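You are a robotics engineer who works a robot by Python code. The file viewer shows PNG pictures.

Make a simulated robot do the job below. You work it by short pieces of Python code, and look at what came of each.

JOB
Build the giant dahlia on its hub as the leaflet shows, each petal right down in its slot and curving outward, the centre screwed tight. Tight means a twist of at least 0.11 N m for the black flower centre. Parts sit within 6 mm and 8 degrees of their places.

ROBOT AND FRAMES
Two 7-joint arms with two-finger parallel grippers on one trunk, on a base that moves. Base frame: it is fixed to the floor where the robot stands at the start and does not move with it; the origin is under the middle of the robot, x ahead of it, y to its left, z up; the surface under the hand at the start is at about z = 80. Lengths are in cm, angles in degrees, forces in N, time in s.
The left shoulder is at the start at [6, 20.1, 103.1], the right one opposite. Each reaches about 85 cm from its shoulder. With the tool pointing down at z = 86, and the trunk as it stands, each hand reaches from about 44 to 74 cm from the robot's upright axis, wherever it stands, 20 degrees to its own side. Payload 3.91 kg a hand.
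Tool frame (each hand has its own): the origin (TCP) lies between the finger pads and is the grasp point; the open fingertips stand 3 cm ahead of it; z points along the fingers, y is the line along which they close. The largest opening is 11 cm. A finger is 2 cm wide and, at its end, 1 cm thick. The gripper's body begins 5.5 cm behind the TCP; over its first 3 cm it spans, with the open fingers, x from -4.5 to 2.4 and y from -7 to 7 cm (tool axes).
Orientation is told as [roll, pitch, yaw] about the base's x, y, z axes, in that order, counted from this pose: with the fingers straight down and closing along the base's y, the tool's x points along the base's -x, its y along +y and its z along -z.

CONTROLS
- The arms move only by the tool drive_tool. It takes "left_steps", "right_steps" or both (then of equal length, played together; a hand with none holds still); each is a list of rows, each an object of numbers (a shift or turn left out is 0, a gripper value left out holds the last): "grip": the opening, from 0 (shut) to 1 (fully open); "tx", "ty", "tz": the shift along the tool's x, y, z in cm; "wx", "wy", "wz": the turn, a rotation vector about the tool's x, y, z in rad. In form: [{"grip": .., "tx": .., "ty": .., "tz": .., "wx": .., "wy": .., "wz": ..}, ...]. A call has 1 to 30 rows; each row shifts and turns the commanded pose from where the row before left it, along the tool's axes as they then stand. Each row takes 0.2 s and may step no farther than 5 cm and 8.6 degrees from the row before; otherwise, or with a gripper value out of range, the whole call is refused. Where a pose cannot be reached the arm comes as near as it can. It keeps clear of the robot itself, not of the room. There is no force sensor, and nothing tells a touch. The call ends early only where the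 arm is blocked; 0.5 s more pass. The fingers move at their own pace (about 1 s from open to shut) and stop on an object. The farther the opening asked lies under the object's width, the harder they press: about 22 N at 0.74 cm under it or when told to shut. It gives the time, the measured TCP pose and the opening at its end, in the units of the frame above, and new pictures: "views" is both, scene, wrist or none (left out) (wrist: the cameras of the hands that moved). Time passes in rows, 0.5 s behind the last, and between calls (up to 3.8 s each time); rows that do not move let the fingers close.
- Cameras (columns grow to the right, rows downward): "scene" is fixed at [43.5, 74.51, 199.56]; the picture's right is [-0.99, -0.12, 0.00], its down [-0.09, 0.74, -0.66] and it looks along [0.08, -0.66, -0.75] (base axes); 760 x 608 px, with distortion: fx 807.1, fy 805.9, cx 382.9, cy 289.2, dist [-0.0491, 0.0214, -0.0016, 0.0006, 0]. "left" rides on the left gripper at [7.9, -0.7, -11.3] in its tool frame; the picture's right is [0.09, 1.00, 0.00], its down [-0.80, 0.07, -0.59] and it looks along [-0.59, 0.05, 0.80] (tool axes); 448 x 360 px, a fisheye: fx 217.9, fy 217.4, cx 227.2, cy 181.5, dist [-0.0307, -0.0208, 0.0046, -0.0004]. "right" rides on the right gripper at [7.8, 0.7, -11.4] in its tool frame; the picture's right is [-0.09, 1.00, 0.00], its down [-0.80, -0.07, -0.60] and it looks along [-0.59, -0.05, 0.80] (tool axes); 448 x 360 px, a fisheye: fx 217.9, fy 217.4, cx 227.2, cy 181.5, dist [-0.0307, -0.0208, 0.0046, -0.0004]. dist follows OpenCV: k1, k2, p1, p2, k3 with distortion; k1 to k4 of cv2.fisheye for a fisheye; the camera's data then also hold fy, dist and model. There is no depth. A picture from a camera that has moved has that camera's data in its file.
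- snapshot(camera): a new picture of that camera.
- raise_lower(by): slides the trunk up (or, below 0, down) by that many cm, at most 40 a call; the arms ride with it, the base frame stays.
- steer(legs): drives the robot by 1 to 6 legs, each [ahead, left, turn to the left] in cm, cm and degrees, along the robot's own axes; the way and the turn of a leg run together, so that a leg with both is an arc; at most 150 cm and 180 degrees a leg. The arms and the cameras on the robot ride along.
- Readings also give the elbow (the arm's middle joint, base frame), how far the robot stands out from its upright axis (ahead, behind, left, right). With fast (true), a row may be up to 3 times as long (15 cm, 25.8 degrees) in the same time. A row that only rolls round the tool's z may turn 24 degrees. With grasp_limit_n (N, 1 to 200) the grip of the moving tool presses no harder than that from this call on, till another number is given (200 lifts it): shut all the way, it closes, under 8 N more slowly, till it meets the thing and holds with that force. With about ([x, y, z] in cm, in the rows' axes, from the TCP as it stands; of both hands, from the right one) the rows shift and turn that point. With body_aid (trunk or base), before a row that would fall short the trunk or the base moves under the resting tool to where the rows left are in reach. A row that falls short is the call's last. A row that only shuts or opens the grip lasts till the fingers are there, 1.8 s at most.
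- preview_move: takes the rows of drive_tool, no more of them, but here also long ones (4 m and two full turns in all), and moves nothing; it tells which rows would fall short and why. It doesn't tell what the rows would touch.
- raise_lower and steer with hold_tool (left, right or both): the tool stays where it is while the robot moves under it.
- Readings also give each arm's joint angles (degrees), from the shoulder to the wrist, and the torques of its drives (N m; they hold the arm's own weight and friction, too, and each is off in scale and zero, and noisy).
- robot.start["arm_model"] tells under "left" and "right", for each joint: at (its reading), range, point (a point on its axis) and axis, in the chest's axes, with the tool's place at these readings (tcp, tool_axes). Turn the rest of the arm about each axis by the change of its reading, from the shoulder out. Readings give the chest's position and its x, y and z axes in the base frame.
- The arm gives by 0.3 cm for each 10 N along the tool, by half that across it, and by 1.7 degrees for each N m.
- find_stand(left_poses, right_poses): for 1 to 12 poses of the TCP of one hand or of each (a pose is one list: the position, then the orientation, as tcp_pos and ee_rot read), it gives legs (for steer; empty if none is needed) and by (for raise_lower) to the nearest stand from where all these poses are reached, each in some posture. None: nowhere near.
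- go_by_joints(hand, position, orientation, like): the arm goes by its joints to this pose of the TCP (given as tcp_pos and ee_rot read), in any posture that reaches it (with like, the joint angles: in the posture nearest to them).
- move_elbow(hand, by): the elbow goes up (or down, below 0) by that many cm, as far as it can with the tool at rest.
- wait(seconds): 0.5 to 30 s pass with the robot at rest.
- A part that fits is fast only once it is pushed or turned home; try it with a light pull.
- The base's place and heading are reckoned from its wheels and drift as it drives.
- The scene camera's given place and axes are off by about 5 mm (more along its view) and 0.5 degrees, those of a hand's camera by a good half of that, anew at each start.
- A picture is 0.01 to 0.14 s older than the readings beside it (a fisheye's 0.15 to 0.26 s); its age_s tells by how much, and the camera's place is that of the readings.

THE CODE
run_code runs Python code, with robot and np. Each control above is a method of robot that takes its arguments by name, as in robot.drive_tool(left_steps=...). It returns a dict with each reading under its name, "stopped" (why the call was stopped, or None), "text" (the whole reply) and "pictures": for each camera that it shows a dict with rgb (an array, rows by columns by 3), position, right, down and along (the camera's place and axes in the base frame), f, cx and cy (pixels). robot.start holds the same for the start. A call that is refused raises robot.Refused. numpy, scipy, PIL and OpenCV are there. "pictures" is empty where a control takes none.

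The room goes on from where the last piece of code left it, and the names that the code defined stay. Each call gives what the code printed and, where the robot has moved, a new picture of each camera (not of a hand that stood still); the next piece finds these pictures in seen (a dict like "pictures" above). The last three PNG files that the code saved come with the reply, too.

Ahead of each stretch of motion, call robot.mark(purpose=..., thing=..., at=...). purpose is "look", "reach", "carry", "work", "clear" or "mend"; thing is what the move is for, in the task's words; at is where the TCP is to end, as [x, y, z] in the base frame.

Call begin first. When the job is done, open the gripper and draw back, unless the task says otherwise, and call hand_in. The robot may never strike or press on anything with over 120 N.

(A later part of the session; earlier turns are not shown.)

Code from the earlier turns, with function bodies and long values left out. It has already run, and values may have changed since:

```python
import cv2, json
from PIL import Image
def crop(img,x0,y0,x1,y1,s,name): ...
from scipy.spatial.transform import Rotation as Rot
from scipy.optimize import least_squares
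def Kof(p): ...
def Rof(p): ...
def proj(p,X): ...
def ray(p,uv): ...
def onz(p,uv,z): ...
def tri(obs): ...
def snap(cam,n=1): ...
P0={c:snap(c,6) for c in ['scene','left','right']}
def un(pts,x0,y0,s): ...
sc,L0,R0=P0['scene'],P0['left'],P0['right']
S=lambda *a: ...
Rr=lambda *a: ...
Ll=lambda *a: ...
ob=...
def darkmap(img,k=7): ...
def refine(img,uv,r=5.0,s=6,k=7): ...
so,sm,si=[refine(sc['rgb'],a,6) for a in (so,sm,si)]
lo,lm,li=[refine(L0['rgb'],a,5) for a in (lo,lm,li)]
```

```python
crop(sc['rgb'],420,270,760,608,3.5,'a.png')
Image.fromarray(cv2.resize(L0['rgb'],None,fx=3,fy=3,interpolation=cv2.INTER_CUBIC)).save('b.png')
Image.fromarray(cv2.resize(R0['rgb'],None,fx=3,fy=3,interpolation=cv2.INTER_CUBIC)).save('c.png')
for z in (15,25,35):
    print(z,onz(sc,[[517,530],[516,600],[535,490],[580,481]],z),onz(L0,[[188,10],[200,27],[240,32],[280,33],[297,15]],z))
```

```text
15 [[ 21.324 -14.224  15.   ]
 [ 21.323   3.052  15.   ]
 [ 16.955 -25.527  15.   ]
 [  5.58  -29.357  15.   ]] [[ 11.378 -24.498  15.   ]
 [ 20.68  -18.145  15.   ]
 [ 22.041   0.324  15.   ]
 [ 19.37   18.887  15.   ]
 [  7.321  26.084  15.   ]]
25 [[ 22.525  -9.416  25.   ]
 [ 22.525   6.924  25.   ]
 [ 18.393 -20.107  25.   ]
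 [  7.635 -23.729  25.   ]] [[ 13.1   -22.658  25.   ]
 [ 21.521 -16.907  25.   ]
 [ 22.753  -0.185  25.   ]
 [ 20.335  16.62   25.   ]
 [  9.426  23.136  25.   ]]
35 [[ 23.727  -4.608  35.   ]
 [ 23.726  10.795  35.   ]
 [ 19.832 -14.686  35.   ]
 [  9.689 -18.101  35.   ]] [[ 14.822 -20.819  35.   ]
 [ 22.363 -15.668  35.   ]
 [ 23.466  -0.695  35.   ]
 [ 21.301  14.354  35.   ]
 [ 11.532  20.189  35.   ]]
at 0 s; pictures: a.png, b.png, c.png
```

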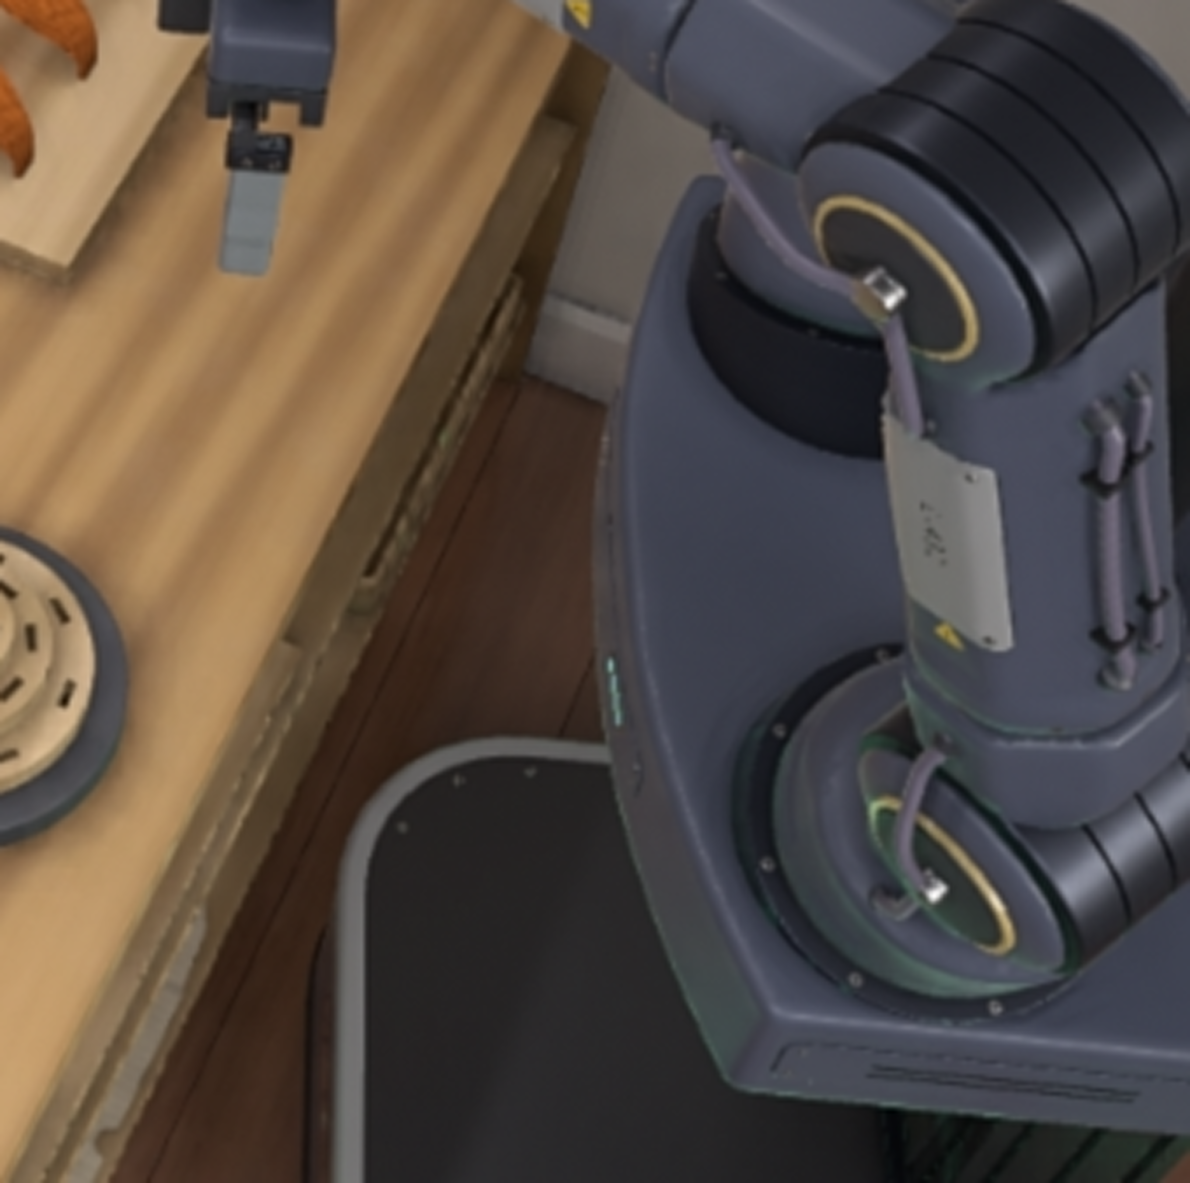

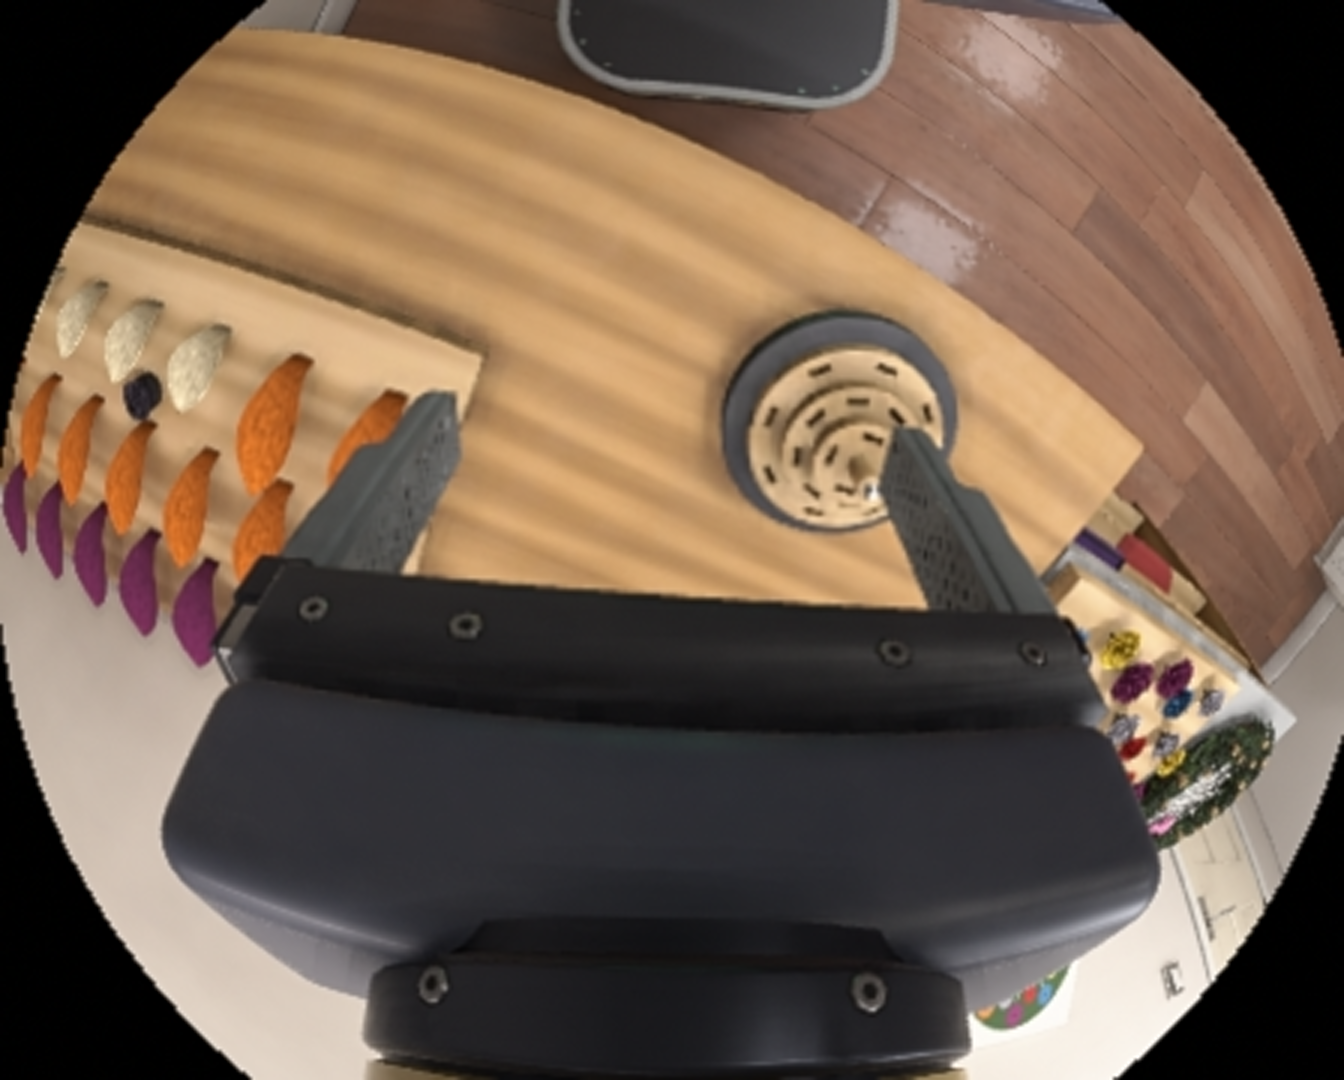

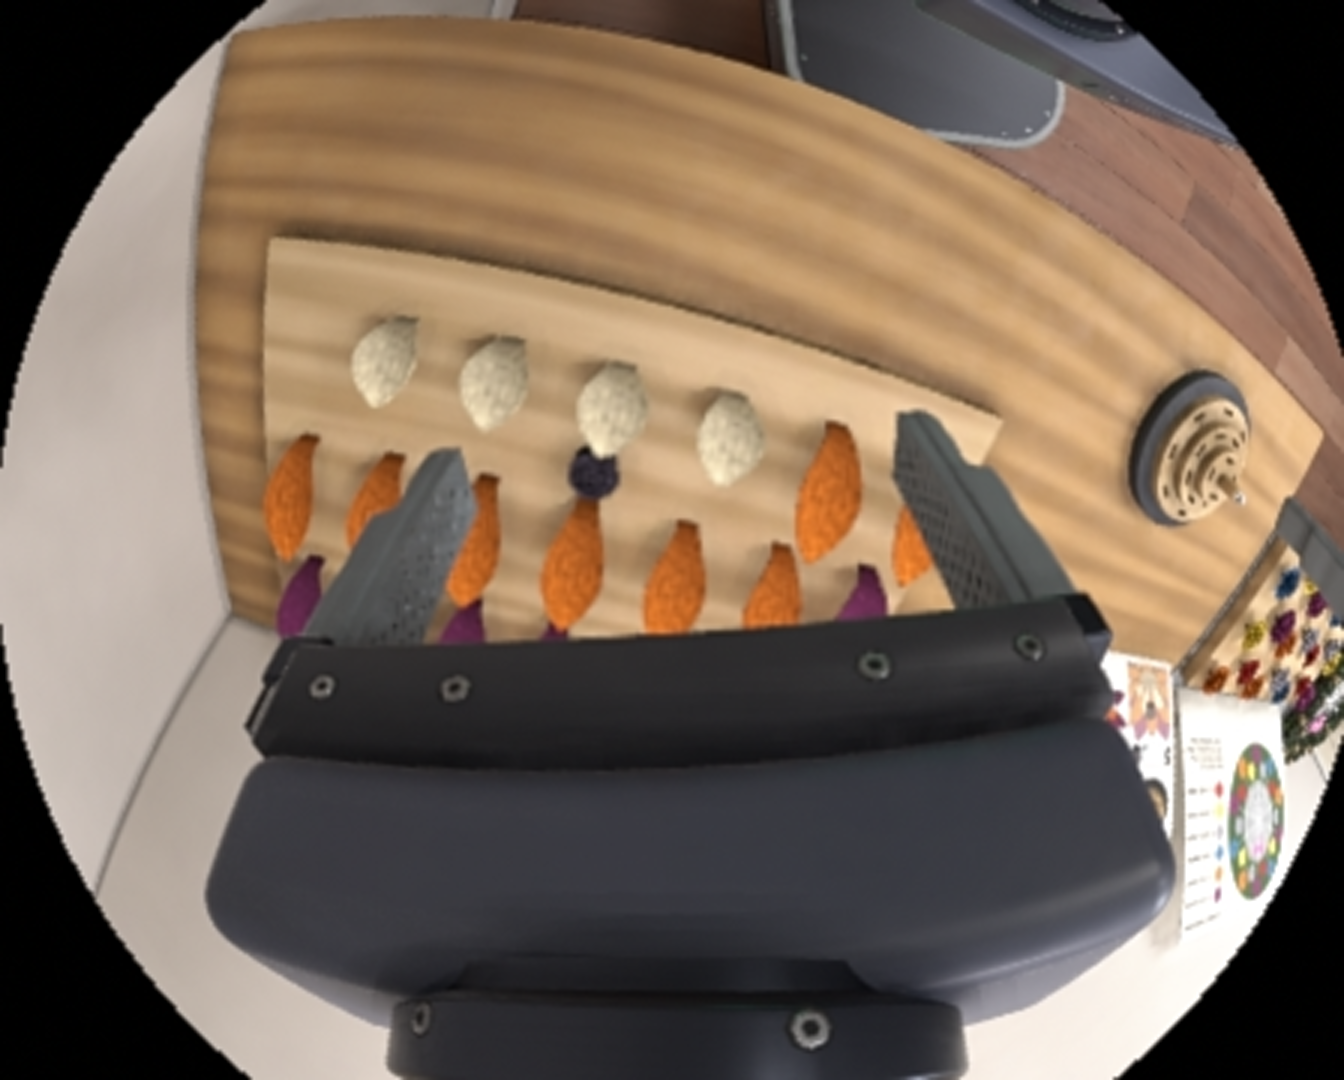

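```python
def adj(p,d):
    # d: 3 shift (world), 3 rotvec (world, deg)
    q=dict(p); R=Rot.from_rotvec(np.radians(d[3:6])).as_matrix()
    q['position']=p['position']+d[:3]
    for k in ('right','down','along'): q[k]=R@p[k]
    return q
def e2(a): a=np.radians(a); return np.array([np.cos(a),np.sin(a),0.])
Z=np.array([0,0,1.])
# observations: (cam, kind, row, col, uv)
O=[]
def add(c,kind,row,col,uv): O.append((c,kind,row,col,np.array(uv,float).reshape(2)))
for i,uv in enumerate([(897,312),(838,392),(776,477),(709,568),(640,663),(568,765),(489,874)]): add(0,'f',1,i,S(*uv))
for i,uv in enumerate([(693,245),(631,321),(564,403),(494,489),(420,580),(342,676),(259,779)]): add(0,'f',2,i,S(*uv))
for i,uv in [(4,(846,742)),(5,(778,845)),(6,(705,958))]: add(0,'f',0,i,S(*uv))
for i,uv in [(0,(167,378)),(1,(308,409)),(2,(464,444)),(4,(795,522)),(5,(951,558)),(6,(1095,595))]: add(2,'f',1,i,Rr(*uv))
for i,uv in [(1,(328,182)),(2,(502,215)),(3,(686,258)),(4,(868,303)),(5,(1044,357))]: add(2,'f',0,i,Rr(*uv))
add(2,'f',2,0,Rr(177,580))
for i,uv in [(1,(113,393)),(2,(196,436)),(3,(298,487)),(4,(421,542)),(5,(566,605))]: add(1,'f',1,i,Ll(*uv))
for i,uv in [(2,(206,207)),(3,(312,246)),(4,(442,295)),(5,(605,356)),(6,(793,427))]: add(1,'f',0,i,Ll(*uv))
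for i,uv in [(3,(308,704)),(4,(421,763))]: add(1,'f',2,i,Ll(*uv))
for i,uv in enumerate([(769,180),(706,257),(641,340),(571,427),(498,520),(419,617)]): add(0,'o',1,i,S(*uv))
for i,uv in [(5,(628,695)),(6,(549,804))]: add(0,'o',0,i,S(*uv))
for i,uv in enumerate([(529,118),(464,192),(391,270),(317,352),(238,438),(157,530)]): add(0,'p',2,i,S(*uv))
add(0,'p',1,6,S(292,714)); add(0,'c',0,4,S(771,630)); add(0,'c',0,3,S(839,532))
for i,uv in enumerate([(45,745),(113,798),(196,853),(291,912),(401,973)]): add(1,'p',2,i,Ll(*uv))
for i,uv in [(1,(60,598)),(2,(141,651)),(3,(243,712)),(4,(362,776))]: add(1,'o',1,i,Ll(*uv))
add(1,'o',0,5,Ll(511,632)); add(1,'c',0,4,Ll(362,465)); add(1,'c',0,3,Ll(230,405)); add(1,'c',0,2,Ll(128,356))
for i,uv in [(0,(128,585)),(2,(420,662)),(3,(586,703))]: add(2,'o',1,i,Rr(*uv))
add(2,'o',0,5,Rr(1000,589)); add(2,'o',0,6,Rr(1152,627))
for i,uv in [(1,(276,331)),(2,(458,368)),(3,(653,415)),(4,(853,460))]: add(2,'c',0,i,Rr(*uv))
HO=[(0,0,k,uv) for k,uv in zip([-1,-2,-3,4,3,2,1,0],so)]+[(0,1,k,uv) for k,uv in zip([-.5,-2.5,-3.5,3.5,2.5,1.5,.5],sm)]+[(0,2,k,uv) for k,uv in zip([0,4,2],si)]
HO+=[(1,0,k,uv) for k,uv in zip([-3,4,3,-2,-1,0],lo)]+[(1,1,k,uv) for k,uv in zip([-3.5,-2.5,-1.5,-.5],lm)]+[(1,2,k,uv) for k,uv in zip([4,-2,0],li)]
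def unpack(x):
    cams=[adj(p,x[6*i:6*i+6]) for i,p in enumerate((sc,L0,R0))]
    return cams,x[18:]
def res(x):
    cams,q=unpack(x); r=[]
    n=e2(q[3]); t=e2(q[3]+90)
    for c,kind,row,col,uv in O:
        X=q[:3]+n*[0,q[5],q[6]][row]+t*q[4]*col
        if kind!='f':
            j={'p':7,'o':9,'c':11}[kind]; X=X+n*q[j]+Z*q[j+1]
        r+=list((proj(cams[c],X)[0]-uv)/0.4)
    h=q[13:]
    for c,ring,k,uv in HO:
        X=np.array([h[0],h[1],h[3+ring]])+e2(h[2]+45*k)*h[6+ring]
        r+=list((proj(cams[c],X)[0]-uv)/0.15)
    r+=list(x[:18]/np.array([.4,.4,.5,.35,.35,.35]+[.2]*3+[.25]*3+[.2]*3+[.25]*3))
    return np.array(r)
x0=np.r_[np.zeros(18),[29.5,-67,81.6,-21.5,7.9,11.3,23.5,10.6,5.2,8.3,6.4,4.4,5.9],[48,7.7,-14,82.5,83.7,85,5.8,3.85,2.0]]
f=least_squares(res,x0); print(np.sqrt(np.mean(f.fun**2)),np.abs(f.fun).max())
print(f.x[:18].reshape(3,6)); print(f.x[18:31]); print(f.x[31:])
print(np.sqrt(np.diag(np.linalg.inv(f.jac.T@f.jac)))[18:])
cams0,q0=unpack(f.x)
```

```text
1.0023766752704297 3.191261237436341
[[ 0.111  0.161 -0.73  -0.202 -0.11   0.237]
 [ 0.115  0.095  0.153  0.277 -0.567  0.075]
 [-0.143 -0.135 -0.036  0.258 -0.018 -0.036]]
[ 30.191 -67.916  81.498 -21.262   8.038  11.589  24.61   10.836   5.282   8.43    6.244   4.615   5.44 ]
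[ 48.448   8.013 -13.813  83.307  84.736  86.101   5.761   3.765   1.981]
[0.205 0.268 0.234 0.15  0.03  0.053 0.101 0.062 0.062 0.046 0.048 0.051 0.068 0.178 0.171 0.155 0.223 0.219 0.216 0.022 0.016 0.014]
at 0 s; pictures: none, as the robot has not moved
```

```python
from scipy.ndimage import map_coordinates, distance_transform_edt, gaussian_filter
from scipy.interpolate import PchipInterpolator, CubicSpline
import matplotlib; matplotlib.use('Agg'); import matplotlib.pyplot as plt
def colormap(img,kind):
    f=img.astype(np.float32)+1; r,g,b=f[...,0],f[...,1],f[...,2]
    if kind=='p': return (b-g)/(r+g+b)*3+0.0   # >0 purple
    if kind=='o': return ((r-b)/(r+b)-0.47)*2
    return None
fig,ax=plt.subplots(2,2,figsize=(16,13))
ax[0,0].imshow(colormap(sc['rgb'],'p')[80:360,250:570],vmin=-.5,vmax=.5,cmap='RdBu')
ax[0,1].imshow(colormap(sc['rgb'],'o')[80:360,250:570],vmin=-.5,vmax=.5,cmap='RdBu')
ax[1,0].imshow(colormap(L0['rgb'],'p')[60:230,0:180],vmin=-.5,vmax=.5,cmap='RdBu')
ax[1,1].imshow(colormap(R0['rgb'],'o')[70:230,70:350],vmin=-.5,vmax=.5,cmap='RdBu')
plt.tight_layout(); plt.savefig('a.png',dpi=80); plt.close()
crop(sc['rgb'],315,225,455,330,10,'b.png')
crop(sc['rgb'],420,200,480,275,14,'c.png')
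```

```text
Traceback (most recent call last):
  File "code8", line 4, in <module>
    import matplotlib; matplotlib.use('Agg'); import matplotlib.pyplot as plt
    ^^^^^^^^^^^^^^^^^
ModuleNotFoundError: No module named 'matplotlib'
at 0 s; pictures: none, as the robot has not moved
```

```python
def colormap(img,kind):
    f=img.astype(np.float32)+1; r,g,b=f[...,0],f[...,1],f[...,2]
    if kind=='p': return (b-g)/(r+g+b)*3+0.0   # >0 purple
    if kind=='o': return ((r-b)/(r+b)-0.47)*2
def vis(m,s=2.5):
    m=np.clip(m*2,-1,1); im=np.stack([1+np.minimum(m,0),1-np.abs(m),1-np.maximum(m,0)],-1)
    return cv2.resize((im*255).astype(np.uint8),None,fx=s,fy=s,interpolation=cv2.INTER_CUBIC)
def tile(ims,cols,name):
    h=max(i.shape[0] for i in ims); w=max(i.shape[1] for i in ims); rows=(len(ims)+cols-1)//cols
    o=np.zeros((rows*h,cols*w,3),np.uint8)
    for k,i in enumerate(ims): o[k//cols*h:k//cols*h+i.shape[0],k%cols*w:k%cols*w+i.shape[1]]=i
    Image.fromarray(o).save(name)
tile([vis(colormap(sc['rgb'],'p')[80:360,250:570],2),vis(colormap(sc['rgb'],'o')[80:360,250:570],2),vis(colormap(L0['rgb'],'p')[60:230,0:180],3),vis(colormap(R0['rgb'],'o')[70:230,70:350],2.3)],2,'a.png')
crop(sc['rgb'],315,225,455,330,10,'b.png')
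crop(sc['rgb'],420,200,480,275,14,'c.png')
```

```text
at 0 s; pictures: a.png, b.png, c.png
```

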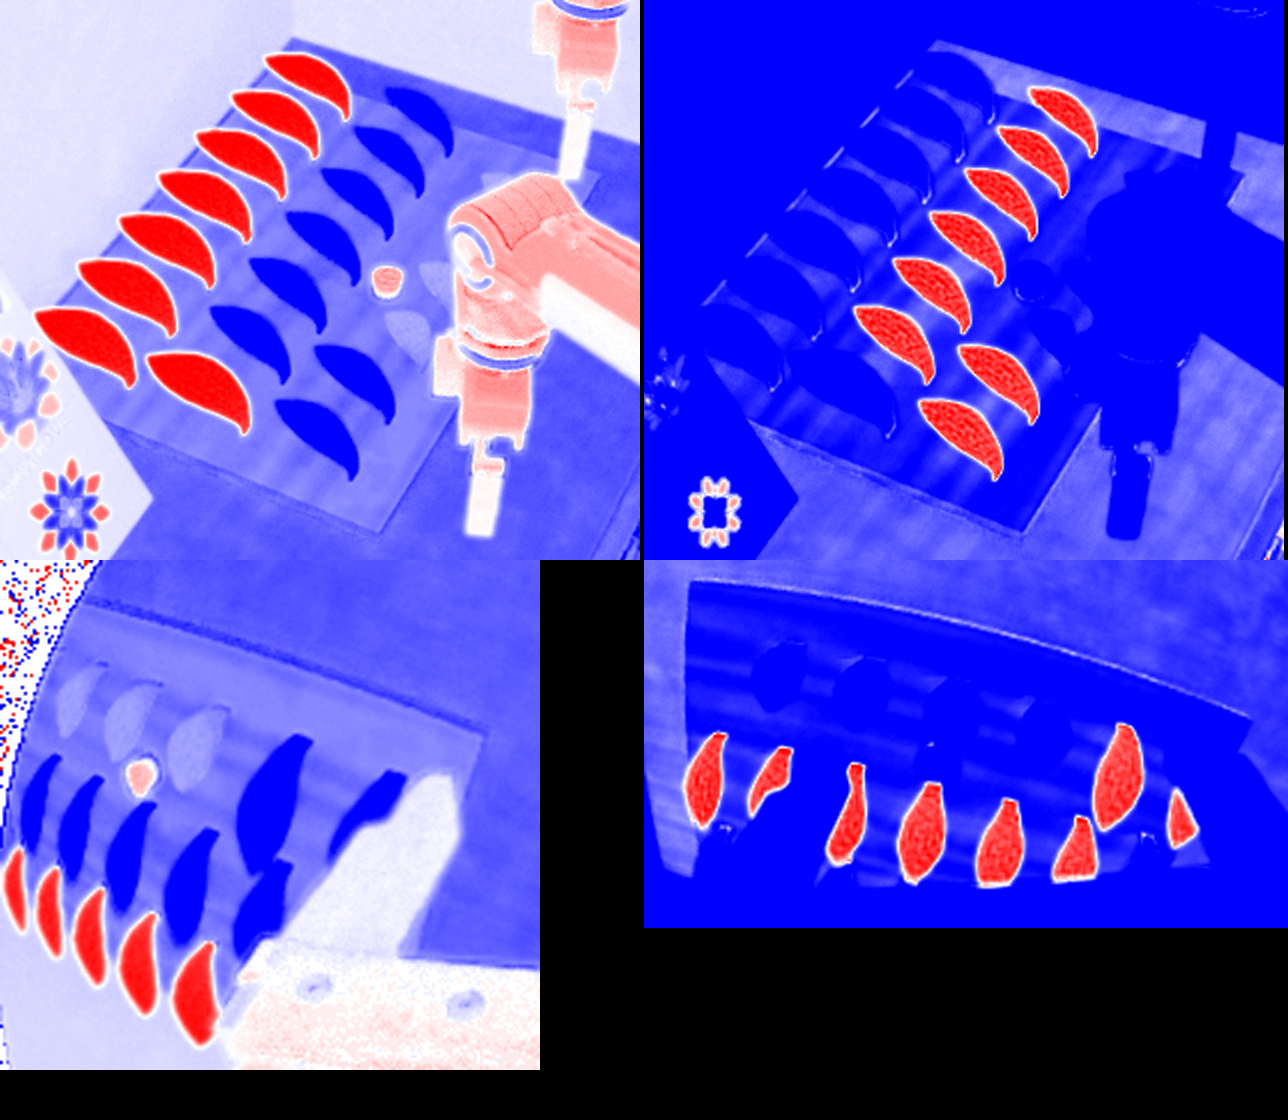

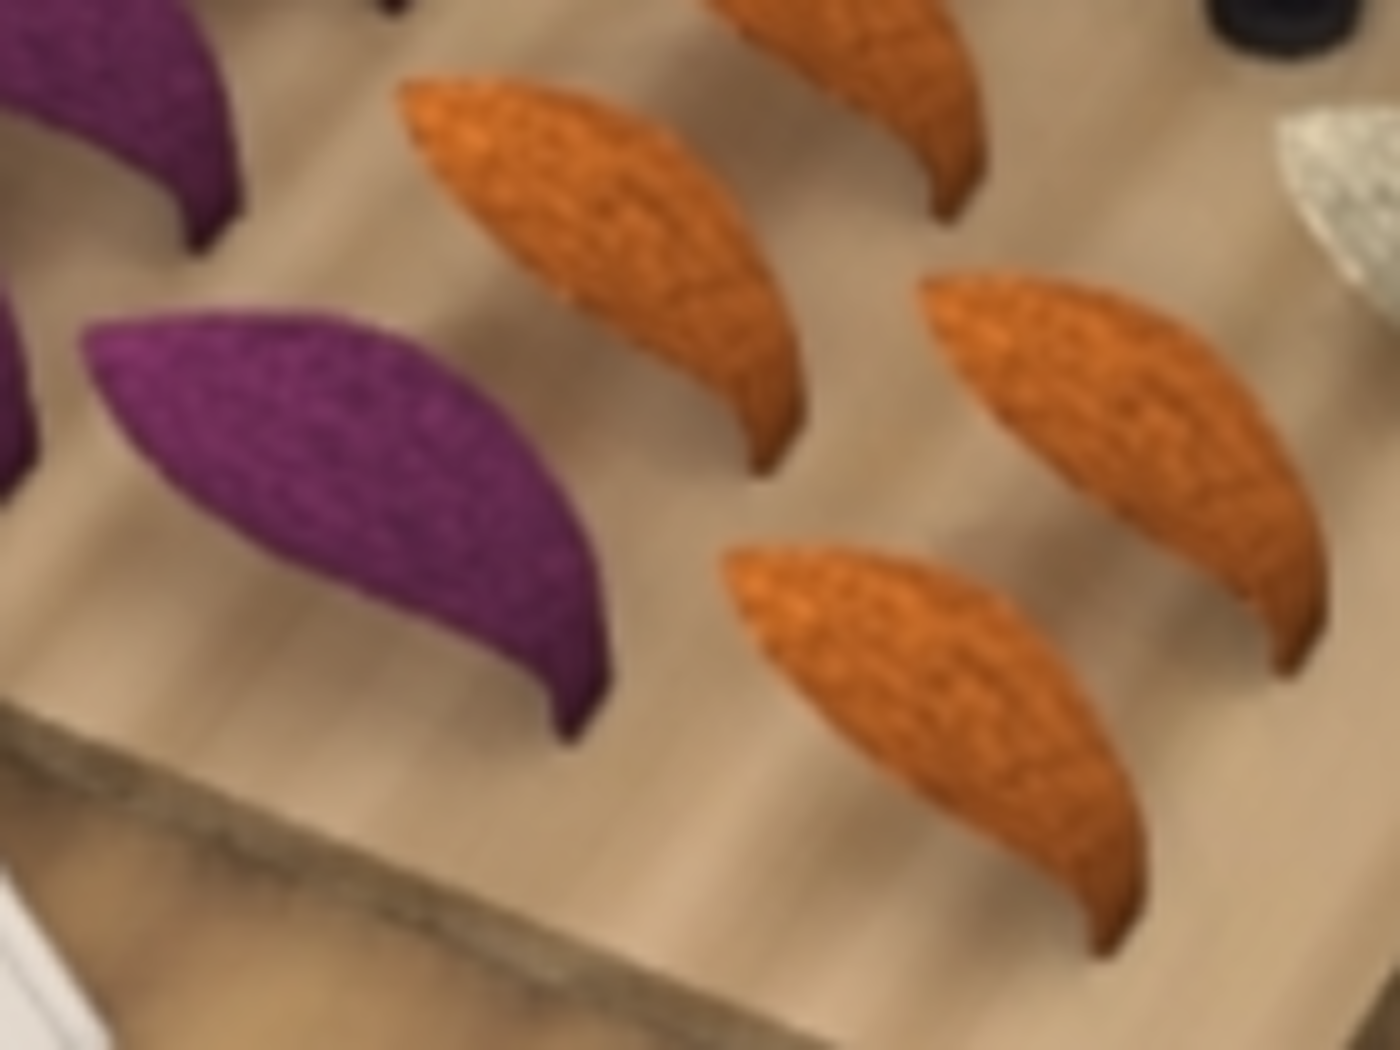

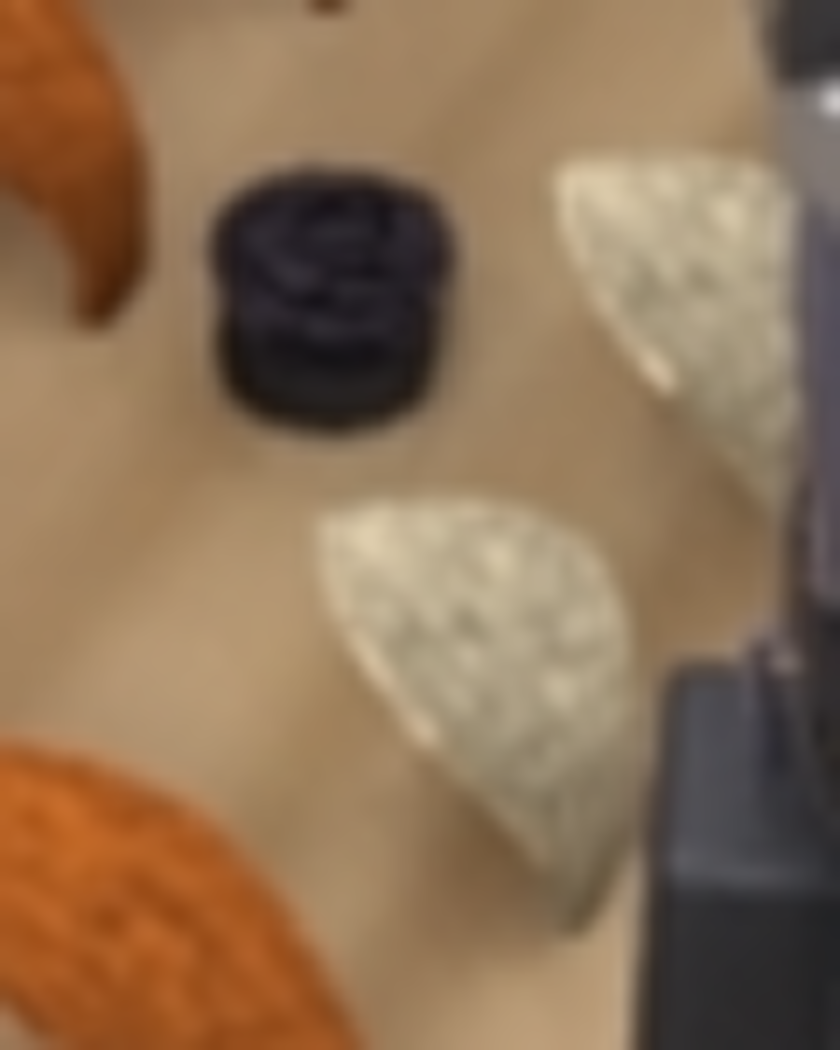

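```python
def res(x):
    cams,q=unpack(x); r=[]
    n=e2(q[3]); t=e2(q[3]+90)
    for c,kind,row,col,uv in O:
        X=q[:3]+n*[0,q[5],q[6]][row]+t*q[4]*col
        if kind!='f':
            j={'p':7,'o':9,'c':11}[kind]; X=X+n*q[j]+Z*q[j+1]
        elif c==0: X=X+t*0.6
        r+=list((proj(cams[c],X)[0]-uv)/0.5)
    h=q[13:]
    for c,ring,k,uv in HO:
        X=np.array([h[0],h[1],h[3+ring]])+e2(h[2]+45*k)*h[6+ring]
        r+=list((proj(cams[c],X)[0]-uv)/0.15)
    r+=list(x[:18]/np.array([.4,.4,.5,.35,.35,.35]+[.2]*3+[.25]*3+[.2]*3+[.25]*3))
    return np.array(r)
f=least_squares(res,x0); print(np.sqrt(np.mean(f.fun**2)),np.abs(f.fun).max())
print(f.x[:18].reshape(3,6)); print(f.x[18:31]); print(f.x[31:])
cams0,q0=unpack(f.x)
def foot0(row,col,q=None):
    q=q0 if q is None else q
    return q[:3]+e2(q[3])*[0,q[5],q[6]][row]+e2(q[3]+90)*q[4]*col
def contour_at(cm,uv,thr,s=6,R=45):
    u,v=int(uv[0]),int(uv[1]); x0,y0=max(u-R,0),max(v-R,0)
    c=cv2.resize(cm[y0:v+R,x0:u+R].astype(np.float32),None,fx=s,fy=s,interpolation=cv2.INTER_CUBIC)
    m=(c>thr).astype(np.uint8)
    m=cv2.morphologyEx(m,cv2.MORPH_OPEN,np.ones((5,5),np.uint8))
    n,lab=cv2.connectedComponents(m); l=lab[int((uv[1]-y0+.5)*s),int((uv[0]-x0+.5)*s)]
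    if l==0: return None
    cs,_=cv2.findContours((lab==l).astype(np.uint8),cv2.RETR_EXTERNAL,cv2.CHAIN_APPROX_NONE)
    return un(max(cs,key=len)[:,0],x0,y0,s)
SK=np.array([0,.1,.2,.35,.5,.65,.8,.92,1])
def shape(par,N=60):
    L=par[0]; ph=par[1:6]; w=par[6:15]
    s=np.linspace(0,1,N); phi=np.radians(PchipInterpolator([0,.15,.35,.65,1],ph)(s))
    a=np.r_[0,np.cumsum(np.sin((phi[1:]+phi[:-1])/2))]*L/(N-1); h=np.r_[0,np.cumsum(np.cos((phi[1:]+phi[:-1])/2))]*L/(N-1)
    return a,PchipInterpolator(SK,w)(s),h,np.degrees(phi)
def outline(par,F,ang,N=60):
    a,w,h,_=shape(par,N); n=e2(ang); t=e2(ang+90)
    c=F+a[:,None]*n+h[:,None]*Z
    return np.r_[c+w[:,None]*t,(c-w[:,None]*t)[::-1]]
def pdist(P,poly):
    A=poly; B=np.roll(poly,-1,0); d=B-A; l2=(d*d).sum(1)+1e-9
    T=np.clip(((P[:,None]-A)*d).sum(2)/l2,0,1); Q=A+T[...,None]*d; D=np.linalg.norm(P[:,None]-Q,axis=2); i=D.argmin(1)
    k=np.arange(len(P)); sg=np.sign(d[i,0]*(P-A[i])[:,1]-d[i,1]*(P-A[i])[:,0])
    return D[k,i]*sg
def creammap(img):
    f=img.astype(np.float32)+1; r,g,b=f[...,0],f[...,1],f[...,2]
    return (g/r-0.885)*4
init={'p':[12.6,0,50,65,72,80,.6,.9,1.4,2,2.2,2,1.4,.7,.05],'o':[11,0,40,55,62,70,.6,.8,1.2,1.6,1.8,1.7,1.2,.7,.05],'c':[7.4,0,25,40,48,55,.6,.8,1.2,1.6,1.8,1.7,1.2,.7,.05]}
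views={'p':[(0,1,6),(0,2,5),(0,2,3),(0,2,1),(1,2,3),(1,2,2)],'o':[(0,0,6),(0,0,5),(0,1,4),(0,1,1),(1,1,4),(2,0,5),(1,1,3)],'c':[(0,0,4),(1,0,4),(1,0,3),(2,0,1),(2,0,2),(2,0,3),(2,0,4)]}
SH={}
for kind in 'poc':
    ob=[]
    for c,row,col in views[kind]:
        p=cams0[c]; F=foot0(row,col); a,w,h,_=shape(init[kind])
        uv=proj(p,F+e2(q0[3])*a[30]+Z*h[30])[0]
        cm=creammap(p['rgb']) if kind=='c' else colormap(p['rgb'],kind)
        ct=contour_at(cm,uv,{'p':0.0,'o':0.03,'c':0}[kind])
        if ct is not None: ob.append((p,F,ct[::12]))
    def rs(x):
        r=[]
        for k,(p,F,ct) in enumerate(ob):
            r+=list(pdist(ct,proj(p,outline(x[:15],F,q0[3],40))+x[15+2*k:17+2*k]))
        return np.r_[r,x[15:]*2,(x[1:6]-init[kind][1:6])/15,(x[6:15]-init[kind][6:15])*1.5]
    g=least_squares(rs,np.r_[init[kind],np.zeros(2*len(ob))],loss='soft_l1',f_scale=.4,max_nfev=40)
    SH[kind]=g.x[:15]; print(kind,len(ob),np.sqrt(np.mean(g.fun**2)),g.x[:15])
    print(np.c_[shape(SH[kind],61)][::5].T)
```

```text
0.749765654743269 3.128265006628984
[[ 0.013  0.096 -0.307 -0.01  -0.163  0.207]
 [ 0.144  0.004  0.099  0.225 -0.344  0.132]
 [-0.147 -0.028 -0.05   0.247  0.084 -0.105]]
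[ 29.969 -67.685  81.797 -21.323   8.007  11.548  24.523  11.165   4.764   8.663   5.789   4.792   5.073]
[ 48.446   7.991 -13.842  82.914  84.361  85.742   5.789   3.782   1.991]
p 6 0.2972206800356493 [13.7    3.759 25.346 63.68  83.806 90.961  0.648  0.983  1.6    2.463  3.002  2.957  2.195  1.33   0.198]
[[ 0.     0.183  0.599  1.282  2.208  3.251  4.344  5.464  6.596  7.735  8.875 10.017 11.159]
 [ 0.648  0.912  1.384  1.907  2.385  2.779  3.002  2.987  2.933  2.52   1.993  1.363  0.198]
 [ 0.     1.125  2.186  3.095  3.757  4.219  4.547  4.766  4.908  4.995  5.036  5.041  5.026]
 [ 3.759 15.016 28.256 46.028 61.696 69.995 76.402 81.168 84.333 86.845 88.96  90.418 90.961]]
o 7 0.3211115146735343 [12.808  1.438 29.602 51.17  76.637 71.298  0.724  1.011  1.38   2.017  2.34   1.973  1.012 -0.181  0.05 ]
[[ 0.     0.19   0.651  1.29   2.052  2.912  3.861  4.872  5.907  6.946  7.982  9.014 10.034]
 [ 0.724  0.958  1.25   1.601  1.964  2.211  2.34   2.199  1.906  1.396  0.65  -0.179  0.05 ]
 [ 0.     1.046  2.006  2.86   3.606  4.236  4.722  5.063  5.321  5.568  5.822  6.095  6.409]
 [ 1.438 18.656 31.848 41.462 49.582 58.246 67.495 74.526 76.636 76.512 75.87  74.276 71.298]]
c 7 0.48411396555190983 [ 8.081  0.434  7.34  18.556 71.354 57.306  0.6   -0.06   0.856  1.535  2.065  2.186  1.609  0.812 -1.096]
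[[ 0.     0.026  0.098  0.217  0.386  0.636  1.049  1.615  2.246  2.884  3.518  4.14   4.732]
 [ 0.6   -0.045  0.527  1.126  1.469  1.816  2.065  2.157  2.175  1.868  1.445  0.847 -1.096]
 [ 0.     0.673  1.342  2.005  2.657  3.281  3.809  4.17   4.403  4.62   4.846  5.104  5.425]
 [ 0.434  4.111  8.161 12.151 17.248 28.535 48.039 65.639 71.353 71.027 69.335 65.141 57.306]]
at 0 s; pictures: none, as the robot has not moved
```

```python
def overlay(p,curves,box,s,pts=(),col=(0,255,0)):
    x0,y0,x1,y1=[int(v) for v in box]
    im=cv2.resize(p['rgb'][y0:y1,x0:x1],None,fx=s,fy=s,interpolation=cv2.INTER_CUBIC).copy()
    for c in curves:
        uv=proj(p,c) if np.shape(c)[1]==3 else np.array(c)
        q=((uv-[x0,y0]+.5)*s-.5)*16
        cv2.polylines(im,[np.round(q).astype(np.int32)],True,col,1,cv2.LINE_AA,4)
    for c in pts:
        uv=proj(p,c)[0] if len(c)==3 else np.array(c)
        q=np.round((uv-[x0,y0]+.5)*s-.5).astype(int); cv2.circle(im,tuple(int(v) for v in q),2,(255,0,0),-1)
    return im
def pdist(P,poly):
    A=poly; B=np.roll(poly,-1,0); d=B-A; l2=(d*d).sum(1)+1e-9
    T=np.clip(((P[:,None]-A)*d).sum(2)/l2,0,1); Q=A+T[...,None]*d; D=np.linalg.norm(P[:,None]-Q,axis=2).min(1)
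    c=((A[:,1]>P[:,1:2])!=(B[:,1]>P[:,1:2]))&(P[:,0:1]<d[:,0]*(P[:,1:2]-A[:,1])/(d[:,1]+1e-12)+A[:,0])
    return D*np.where(c.sum(1)%2,-1,1)
init={'p':[13,5,35,65,78,82,.6,.9,1.5,2.3,2.7,2.6,1.9,1.1,.1],'o':[11,5,30,55,66,70,.6,.8,1.2,1.8,2.1,2.,1.5,.9,.1],'c':[7.3,5,25,40,52,55,.6,.8,1.2,1.8,2.1,2,1.5,.9,.1]}
for kind in 'poc':
    ob=[]
    for c,row,col in views[kind]:
        p=cams0[c]; F=foot0(row,col); a,w,h,_=shape(init[kind])
        uv=proj(p,F+e2(q0[3])*a[30]+Z*h[30])[0]
        cm=creammap(p['rgb']) if kind=='c' else colormap(p['rgb'],kind)
        ct=contour_at(cm,uv,{'p':0.03,'o':0.05,'c':0}[kind])
        pred=proj(p,outline(init[kind],F,q0[3]))
        if ct is not None and np.abs(pdist(ct,pred)).max()<5: ob.append((p,F,ct[::12]))
    def rs(x):
        r=[]
        for k,(p,F,ct) in enumerate(ob):
            ol=proj(p,outline(x[:15],F,q0[3],40))+x[15+2*k:17+2*k]
            r+=list(pdist(ct,ol)+.2); r+=list(pdist(ol[::3],ct)-.2)
        return np.r_[r,x[15:]*2,(x[1:6]-init[kind][1:6])/10,(x[6:15]-init[kind][6:15])*2]
    g=least_squares(rs,np.r_[init[kind],np.zeros(2*len(ob))],loss='soft_l1',f_scale=.4,max_nfev=40)
    SH[kind]=g.x[:15]; print(kind,len(ob),np.sqrt(np.mean(g.fun**2)),g.x[:15])
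    print(np.c_[shape(SH[kind],61)][::5].T)
LAY={(2,i):'p' for i in range(7)}; LAY[(1,6)]='p'; LAY.update({(1,i):'o' for i in range(6)}); LAY.update({(0,5):'o',(0,6):'o'}); LAY.update({(0,i):'c' for i in range(1,5)})
cur=[outline(SH[k],foot0(*rc),q0[3]) for rc,k in LAY.items()]
Image.fromarray(overlay(cams0[0],cur,(260,150,490,335),6)).save('a.png')
Image.fromarray(overlay(cams0[2],cur,(70,70,350,230),5)).save('b.png')
```

```text
p 6 0.2763680116360713 [13.585  6.095 25.437 63.609 83.667 91.223  0.511  1.041  1.606  2.477  2.984  3.021  2.235  1.413  0.243]
[[ 0.     0.212  0.632  1.306  2.222  3.255  4.339  5.449  6.571  7.7    8.831  9.963 11.095]
 [ 0.511  0.95   1.415  1.911  2.401  2.769  2.984  3.013  3.004  2.571  2.04   1.444  0.243]
 [ 0.     1.111  2.16   3.064  3.723  4.183  4.511  4.732  4.875  4.963  5.002  5.004  4.984]
 [ 6.095 15.919 28.193 45.778 61.619 69.885 76.234 80.98  84.216 86.852 89.089 90.642 91.223]]
o 7 0.3090153106051437 [11.187  5.823 25.015 49.069 70.511 84.046  0.714  1.039  1.334  1.864  2.335  2.267  1.752  0.993  0.142]
[[ 0.     0.182  0.528  1.029  1.662  2.389  3.18   4.019  4.89   5.783  6.692  7.611  8.536]
 [ 0.714  0.987  1.233  1.506  1.807  2.129  2.335  2.312  2.246  1.977  1.585  1.02   0.142]
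 [ 0.     0.913  1.777  2.562  3.245  3.828  4.319  4.726  5.057  5.324  5.531  5.686  5.799]
 [ 5.823 16.617 27.111 37.866 47.477 54.871 61.314 66.817 71.349 75.346 78.903 81.858 84.046]]
c 7 0.7095514028688416 [ 7.525  9.042  7.38  25.441 69.747 72.207 -0.123  0.42   1.128  1.711  2.166  2.228  1.706  1.014  0.263]
[[ 0.     0.088  0.17   0.279  0.478  0.781  1.209  1.742  2.325  2.916  3.51   4.106  4.702]
 [-0.123  0.319  0.914  1.355  1.654  1.958  2.166  2.214  2.217  1.939  1.548  1.038  0.263]
 [ 0.     0.621  1.243  1.86   2.454  3.002  3.457  3.784  4.016  4.226  4.427  4.622  4.814]
 [ 9.042  7.526  7.595 13.653 23.541 35.323 51.215 64.873 69.971 70.936 71.636 72.063 72.207]]
at 0 s; pictures: a.png, b.png
```

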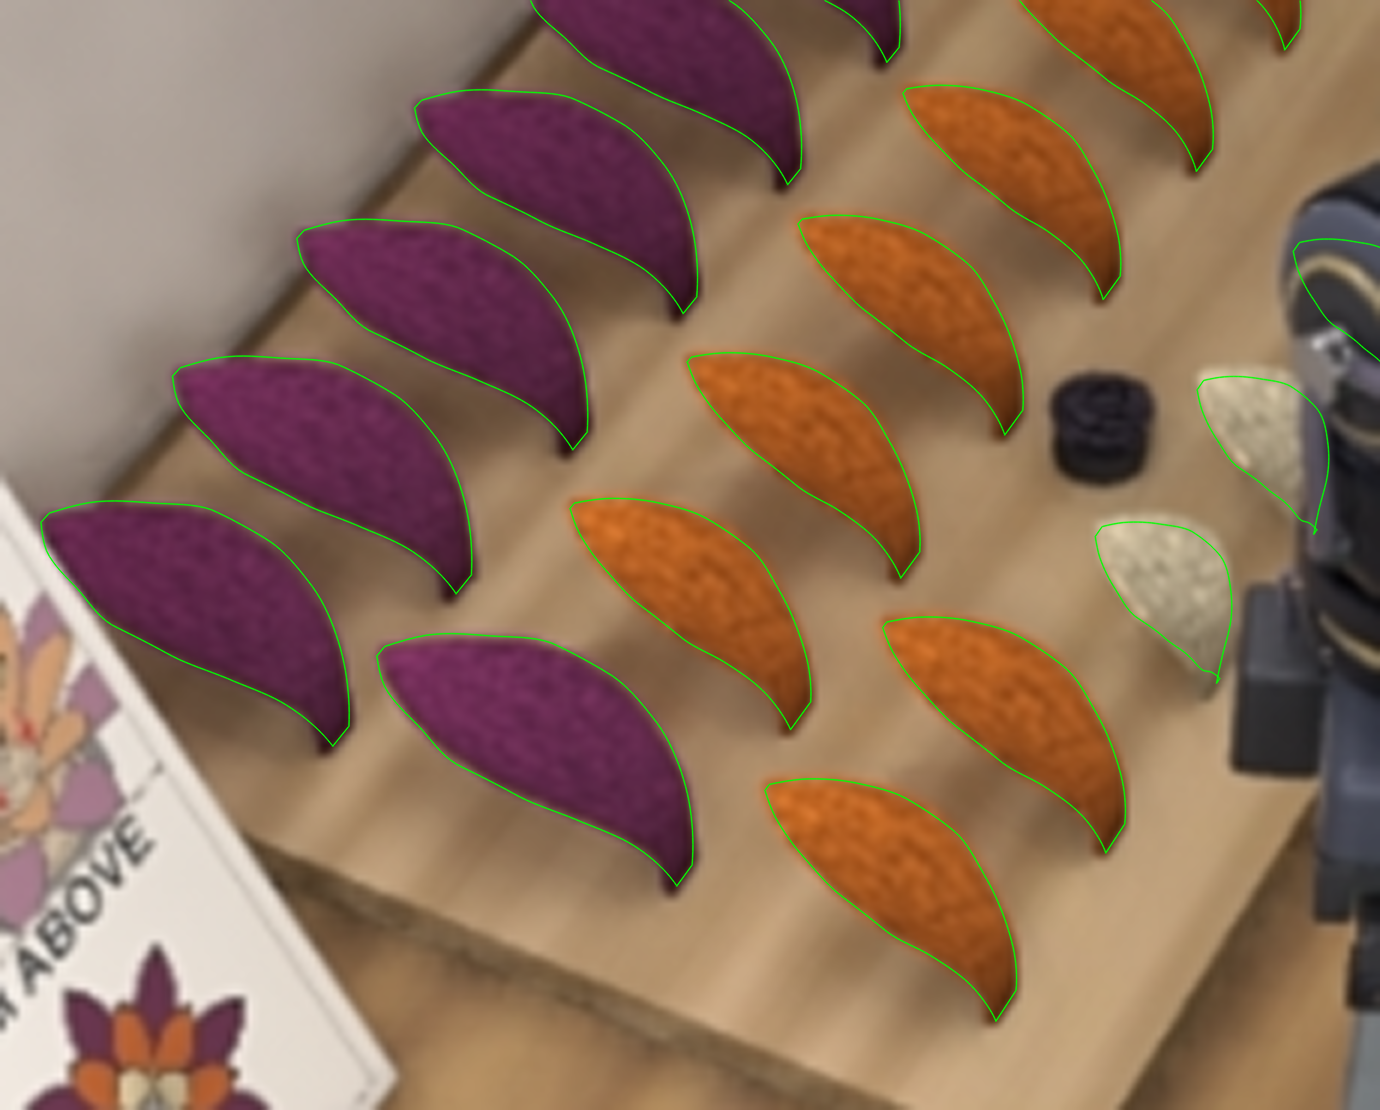

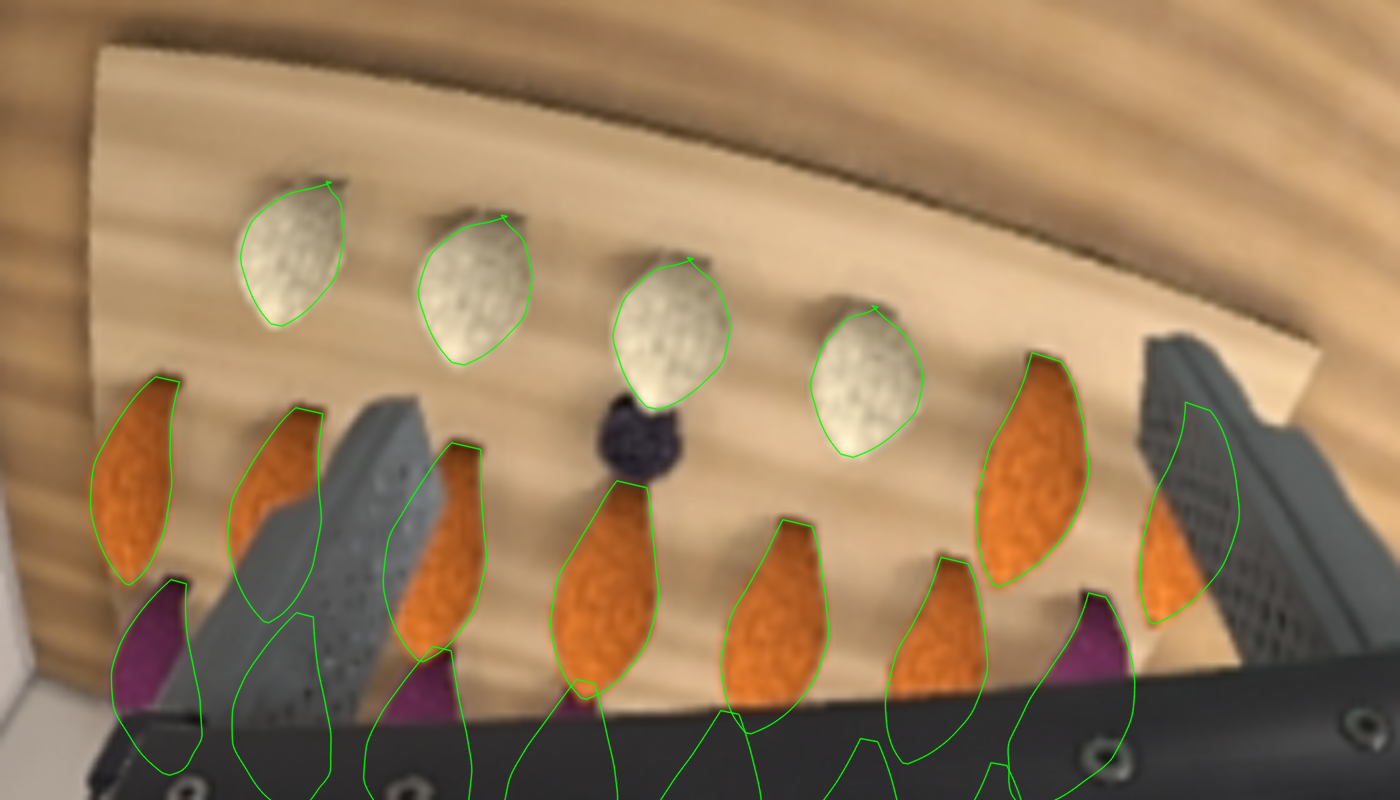

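```python
AM=robot.start['arm_model']
RB=np.diag([-1.,1,-1])
def R_from_rpy(r): return Rot.from_euler('xyz',r,degrees=True).as_matrix()@RB
def rpy_from_R(R): return Rot.from_matrix(R@RB.T).as_euler('xyz',degrees=True)
def fk(hand,q,full=False):
    m=AM[hand]; R=np.eye(3); t=np.zeros(3); pts=[]; axs=[]
    for i in range(7):
        a=np.array(m['axis'][i]); a/=np.linalg.norm(a); p=np.array(m['point'][i])
        pts.append(R@p+t); axs.append(R@a)
        Ri=Rot.from_rotvec(a*np.radians(q[i]-m['at'][i])).as_matrix()
        t=R@(p-Ri@p)+t; R=R@Ri
    P=R@np.array(m['tcp'])+t; Rt=R@np.array(m['tool_axes']).T
    return (P,Rt,np.array(pts),np.array(axs)) if full else (P,Rt)
def ik(hand,P,R,q0,w=0.003):
    rg=np.array(AM[hand]['range']); q=np.array(q0,float)
    for it in range(80):
        p,Rt,pts,axs=fk(hand,q,True)
        e=np.r_[P-p,20*Rot.from_matrix(R@Rt.T).as_rotvec()]
        if np.linalg.norm(e)<0.01: break
        J=np.r_[np.cross(axs,p-pts).T,20*axs.T]
        mg=np.minimum(q-rg[:,0],rg[:,1]-q); W=np.diag(np.clip(mg/25,0.02,1))
        dq=np.degrees(W@J.T@np.linalg.solve(J@W@J.T+0.5*np.eye(6),e))
        dq*=min(1,15/np.abs(dq).max()); q=np.clip(q+dq,rg[:,0],rg[:,1])
    return q,np.linalg.norm(e)
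def Rtool(yaw,tilt):  # fingers lean toward the direction yaw (petal's outward direction)
    return R_from_rpy([0,-tilt,yaw])
print(Rtool(0,30))
p,Rt,pts,axs=fk('right',[0,0,0,2,0,0,0],True); print(np.linalg.norm(pts[5]-pts[1]), pts, p)
GR={'p':(5.4,4.7),'o':(4.3,4.85),'c':(2.0,3.9)}
def grasp_pose(F,ang,kind,tilt,tip=1.1):
    R=Rtool(ang,tilt); G=F+e2(ang)*GR[kind][0]+Z*GR[kind][1]
    return G-R[:,2]*(3-tip),R
hub=q0[13:]
def slot0(ring,k): 
    ang=hub[2]+45*k
    return np.array([hub[0],hub[1],hub[3+ring]])+e2(ang)*hub[6+ring],ang
for shift in (0,8,12,16):
  for tilt in (25,30,35):
    B=-e2(q0[3]+90)*shift+np.array([0.22,-0.1,103.13]); sh=B+[5.88,-20.04,0.05]
    d=[]
    for rc in [(2,0),(2,6),(1,0)]:
        P,R=grasp_pose(foot0(*rc),q0[3],LAY[rc],tilt); d.append(np.linalg.norm(P-R[:,2]*20.5+Z*4-sh))
    h=[]
    for k in range(-3,5):
        F,a=slot0(0,k); P,R=grasp_pose(F,a,'p',tilt); h.append(np.linalg.norm(P-R[:,2]*20.5+Z*4-sh))
    print(shift,tilt,np.array(d),min(h).round(1),max(h).round(1))
```

```text
[[-0.866  0.     0.5  ]
 [ 0.     1.     0.   ]
 [-0.5    0.    -0.866]]
64.99096159352358 [[  5.9   -14.54  -15.08 ]
 [  5.878 -20.041   0.05 ]
 [  5.874 -23.511   9.574]
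 [  5.851 -31.599  31.813]
 [  6.186 -35.016  41.184]
 [  6.912 -42.263  61.115]
 [  7.145 -44.659  67.688]] [  7.607 -49.264  80.369]
0 25 [70.169 61.726 58.615] 49.9 53.3
0 30 [68.599 59.935 57.152] 51.4 51.4
0 35 [67.109 58.223 55.769] 49.6 52.9
8 25 [66.468 63.82  54.129] 56.5 59.9
8 30 [64.808 62.09  52.541] 58.1 58.1
8 35 [63.228 60.439 51.033] 56.3 59.6
12 25 [64.908 65.211 52.202] 60.0 63.4
12 30 [63.207 63.518 50.554] 61.5 61.6
12 35 [61.587 61.906 48.985] 59.8 63.1
16 25 [63.562 66.812 50.519] 63.5 66.9
16 30 [61.825 65.162 48.814] 65.1 65.1
16 35 [60.167 63.59  47.187] 63.3 66.6
at 0 s; pictures: none, as the robot has not moved
```

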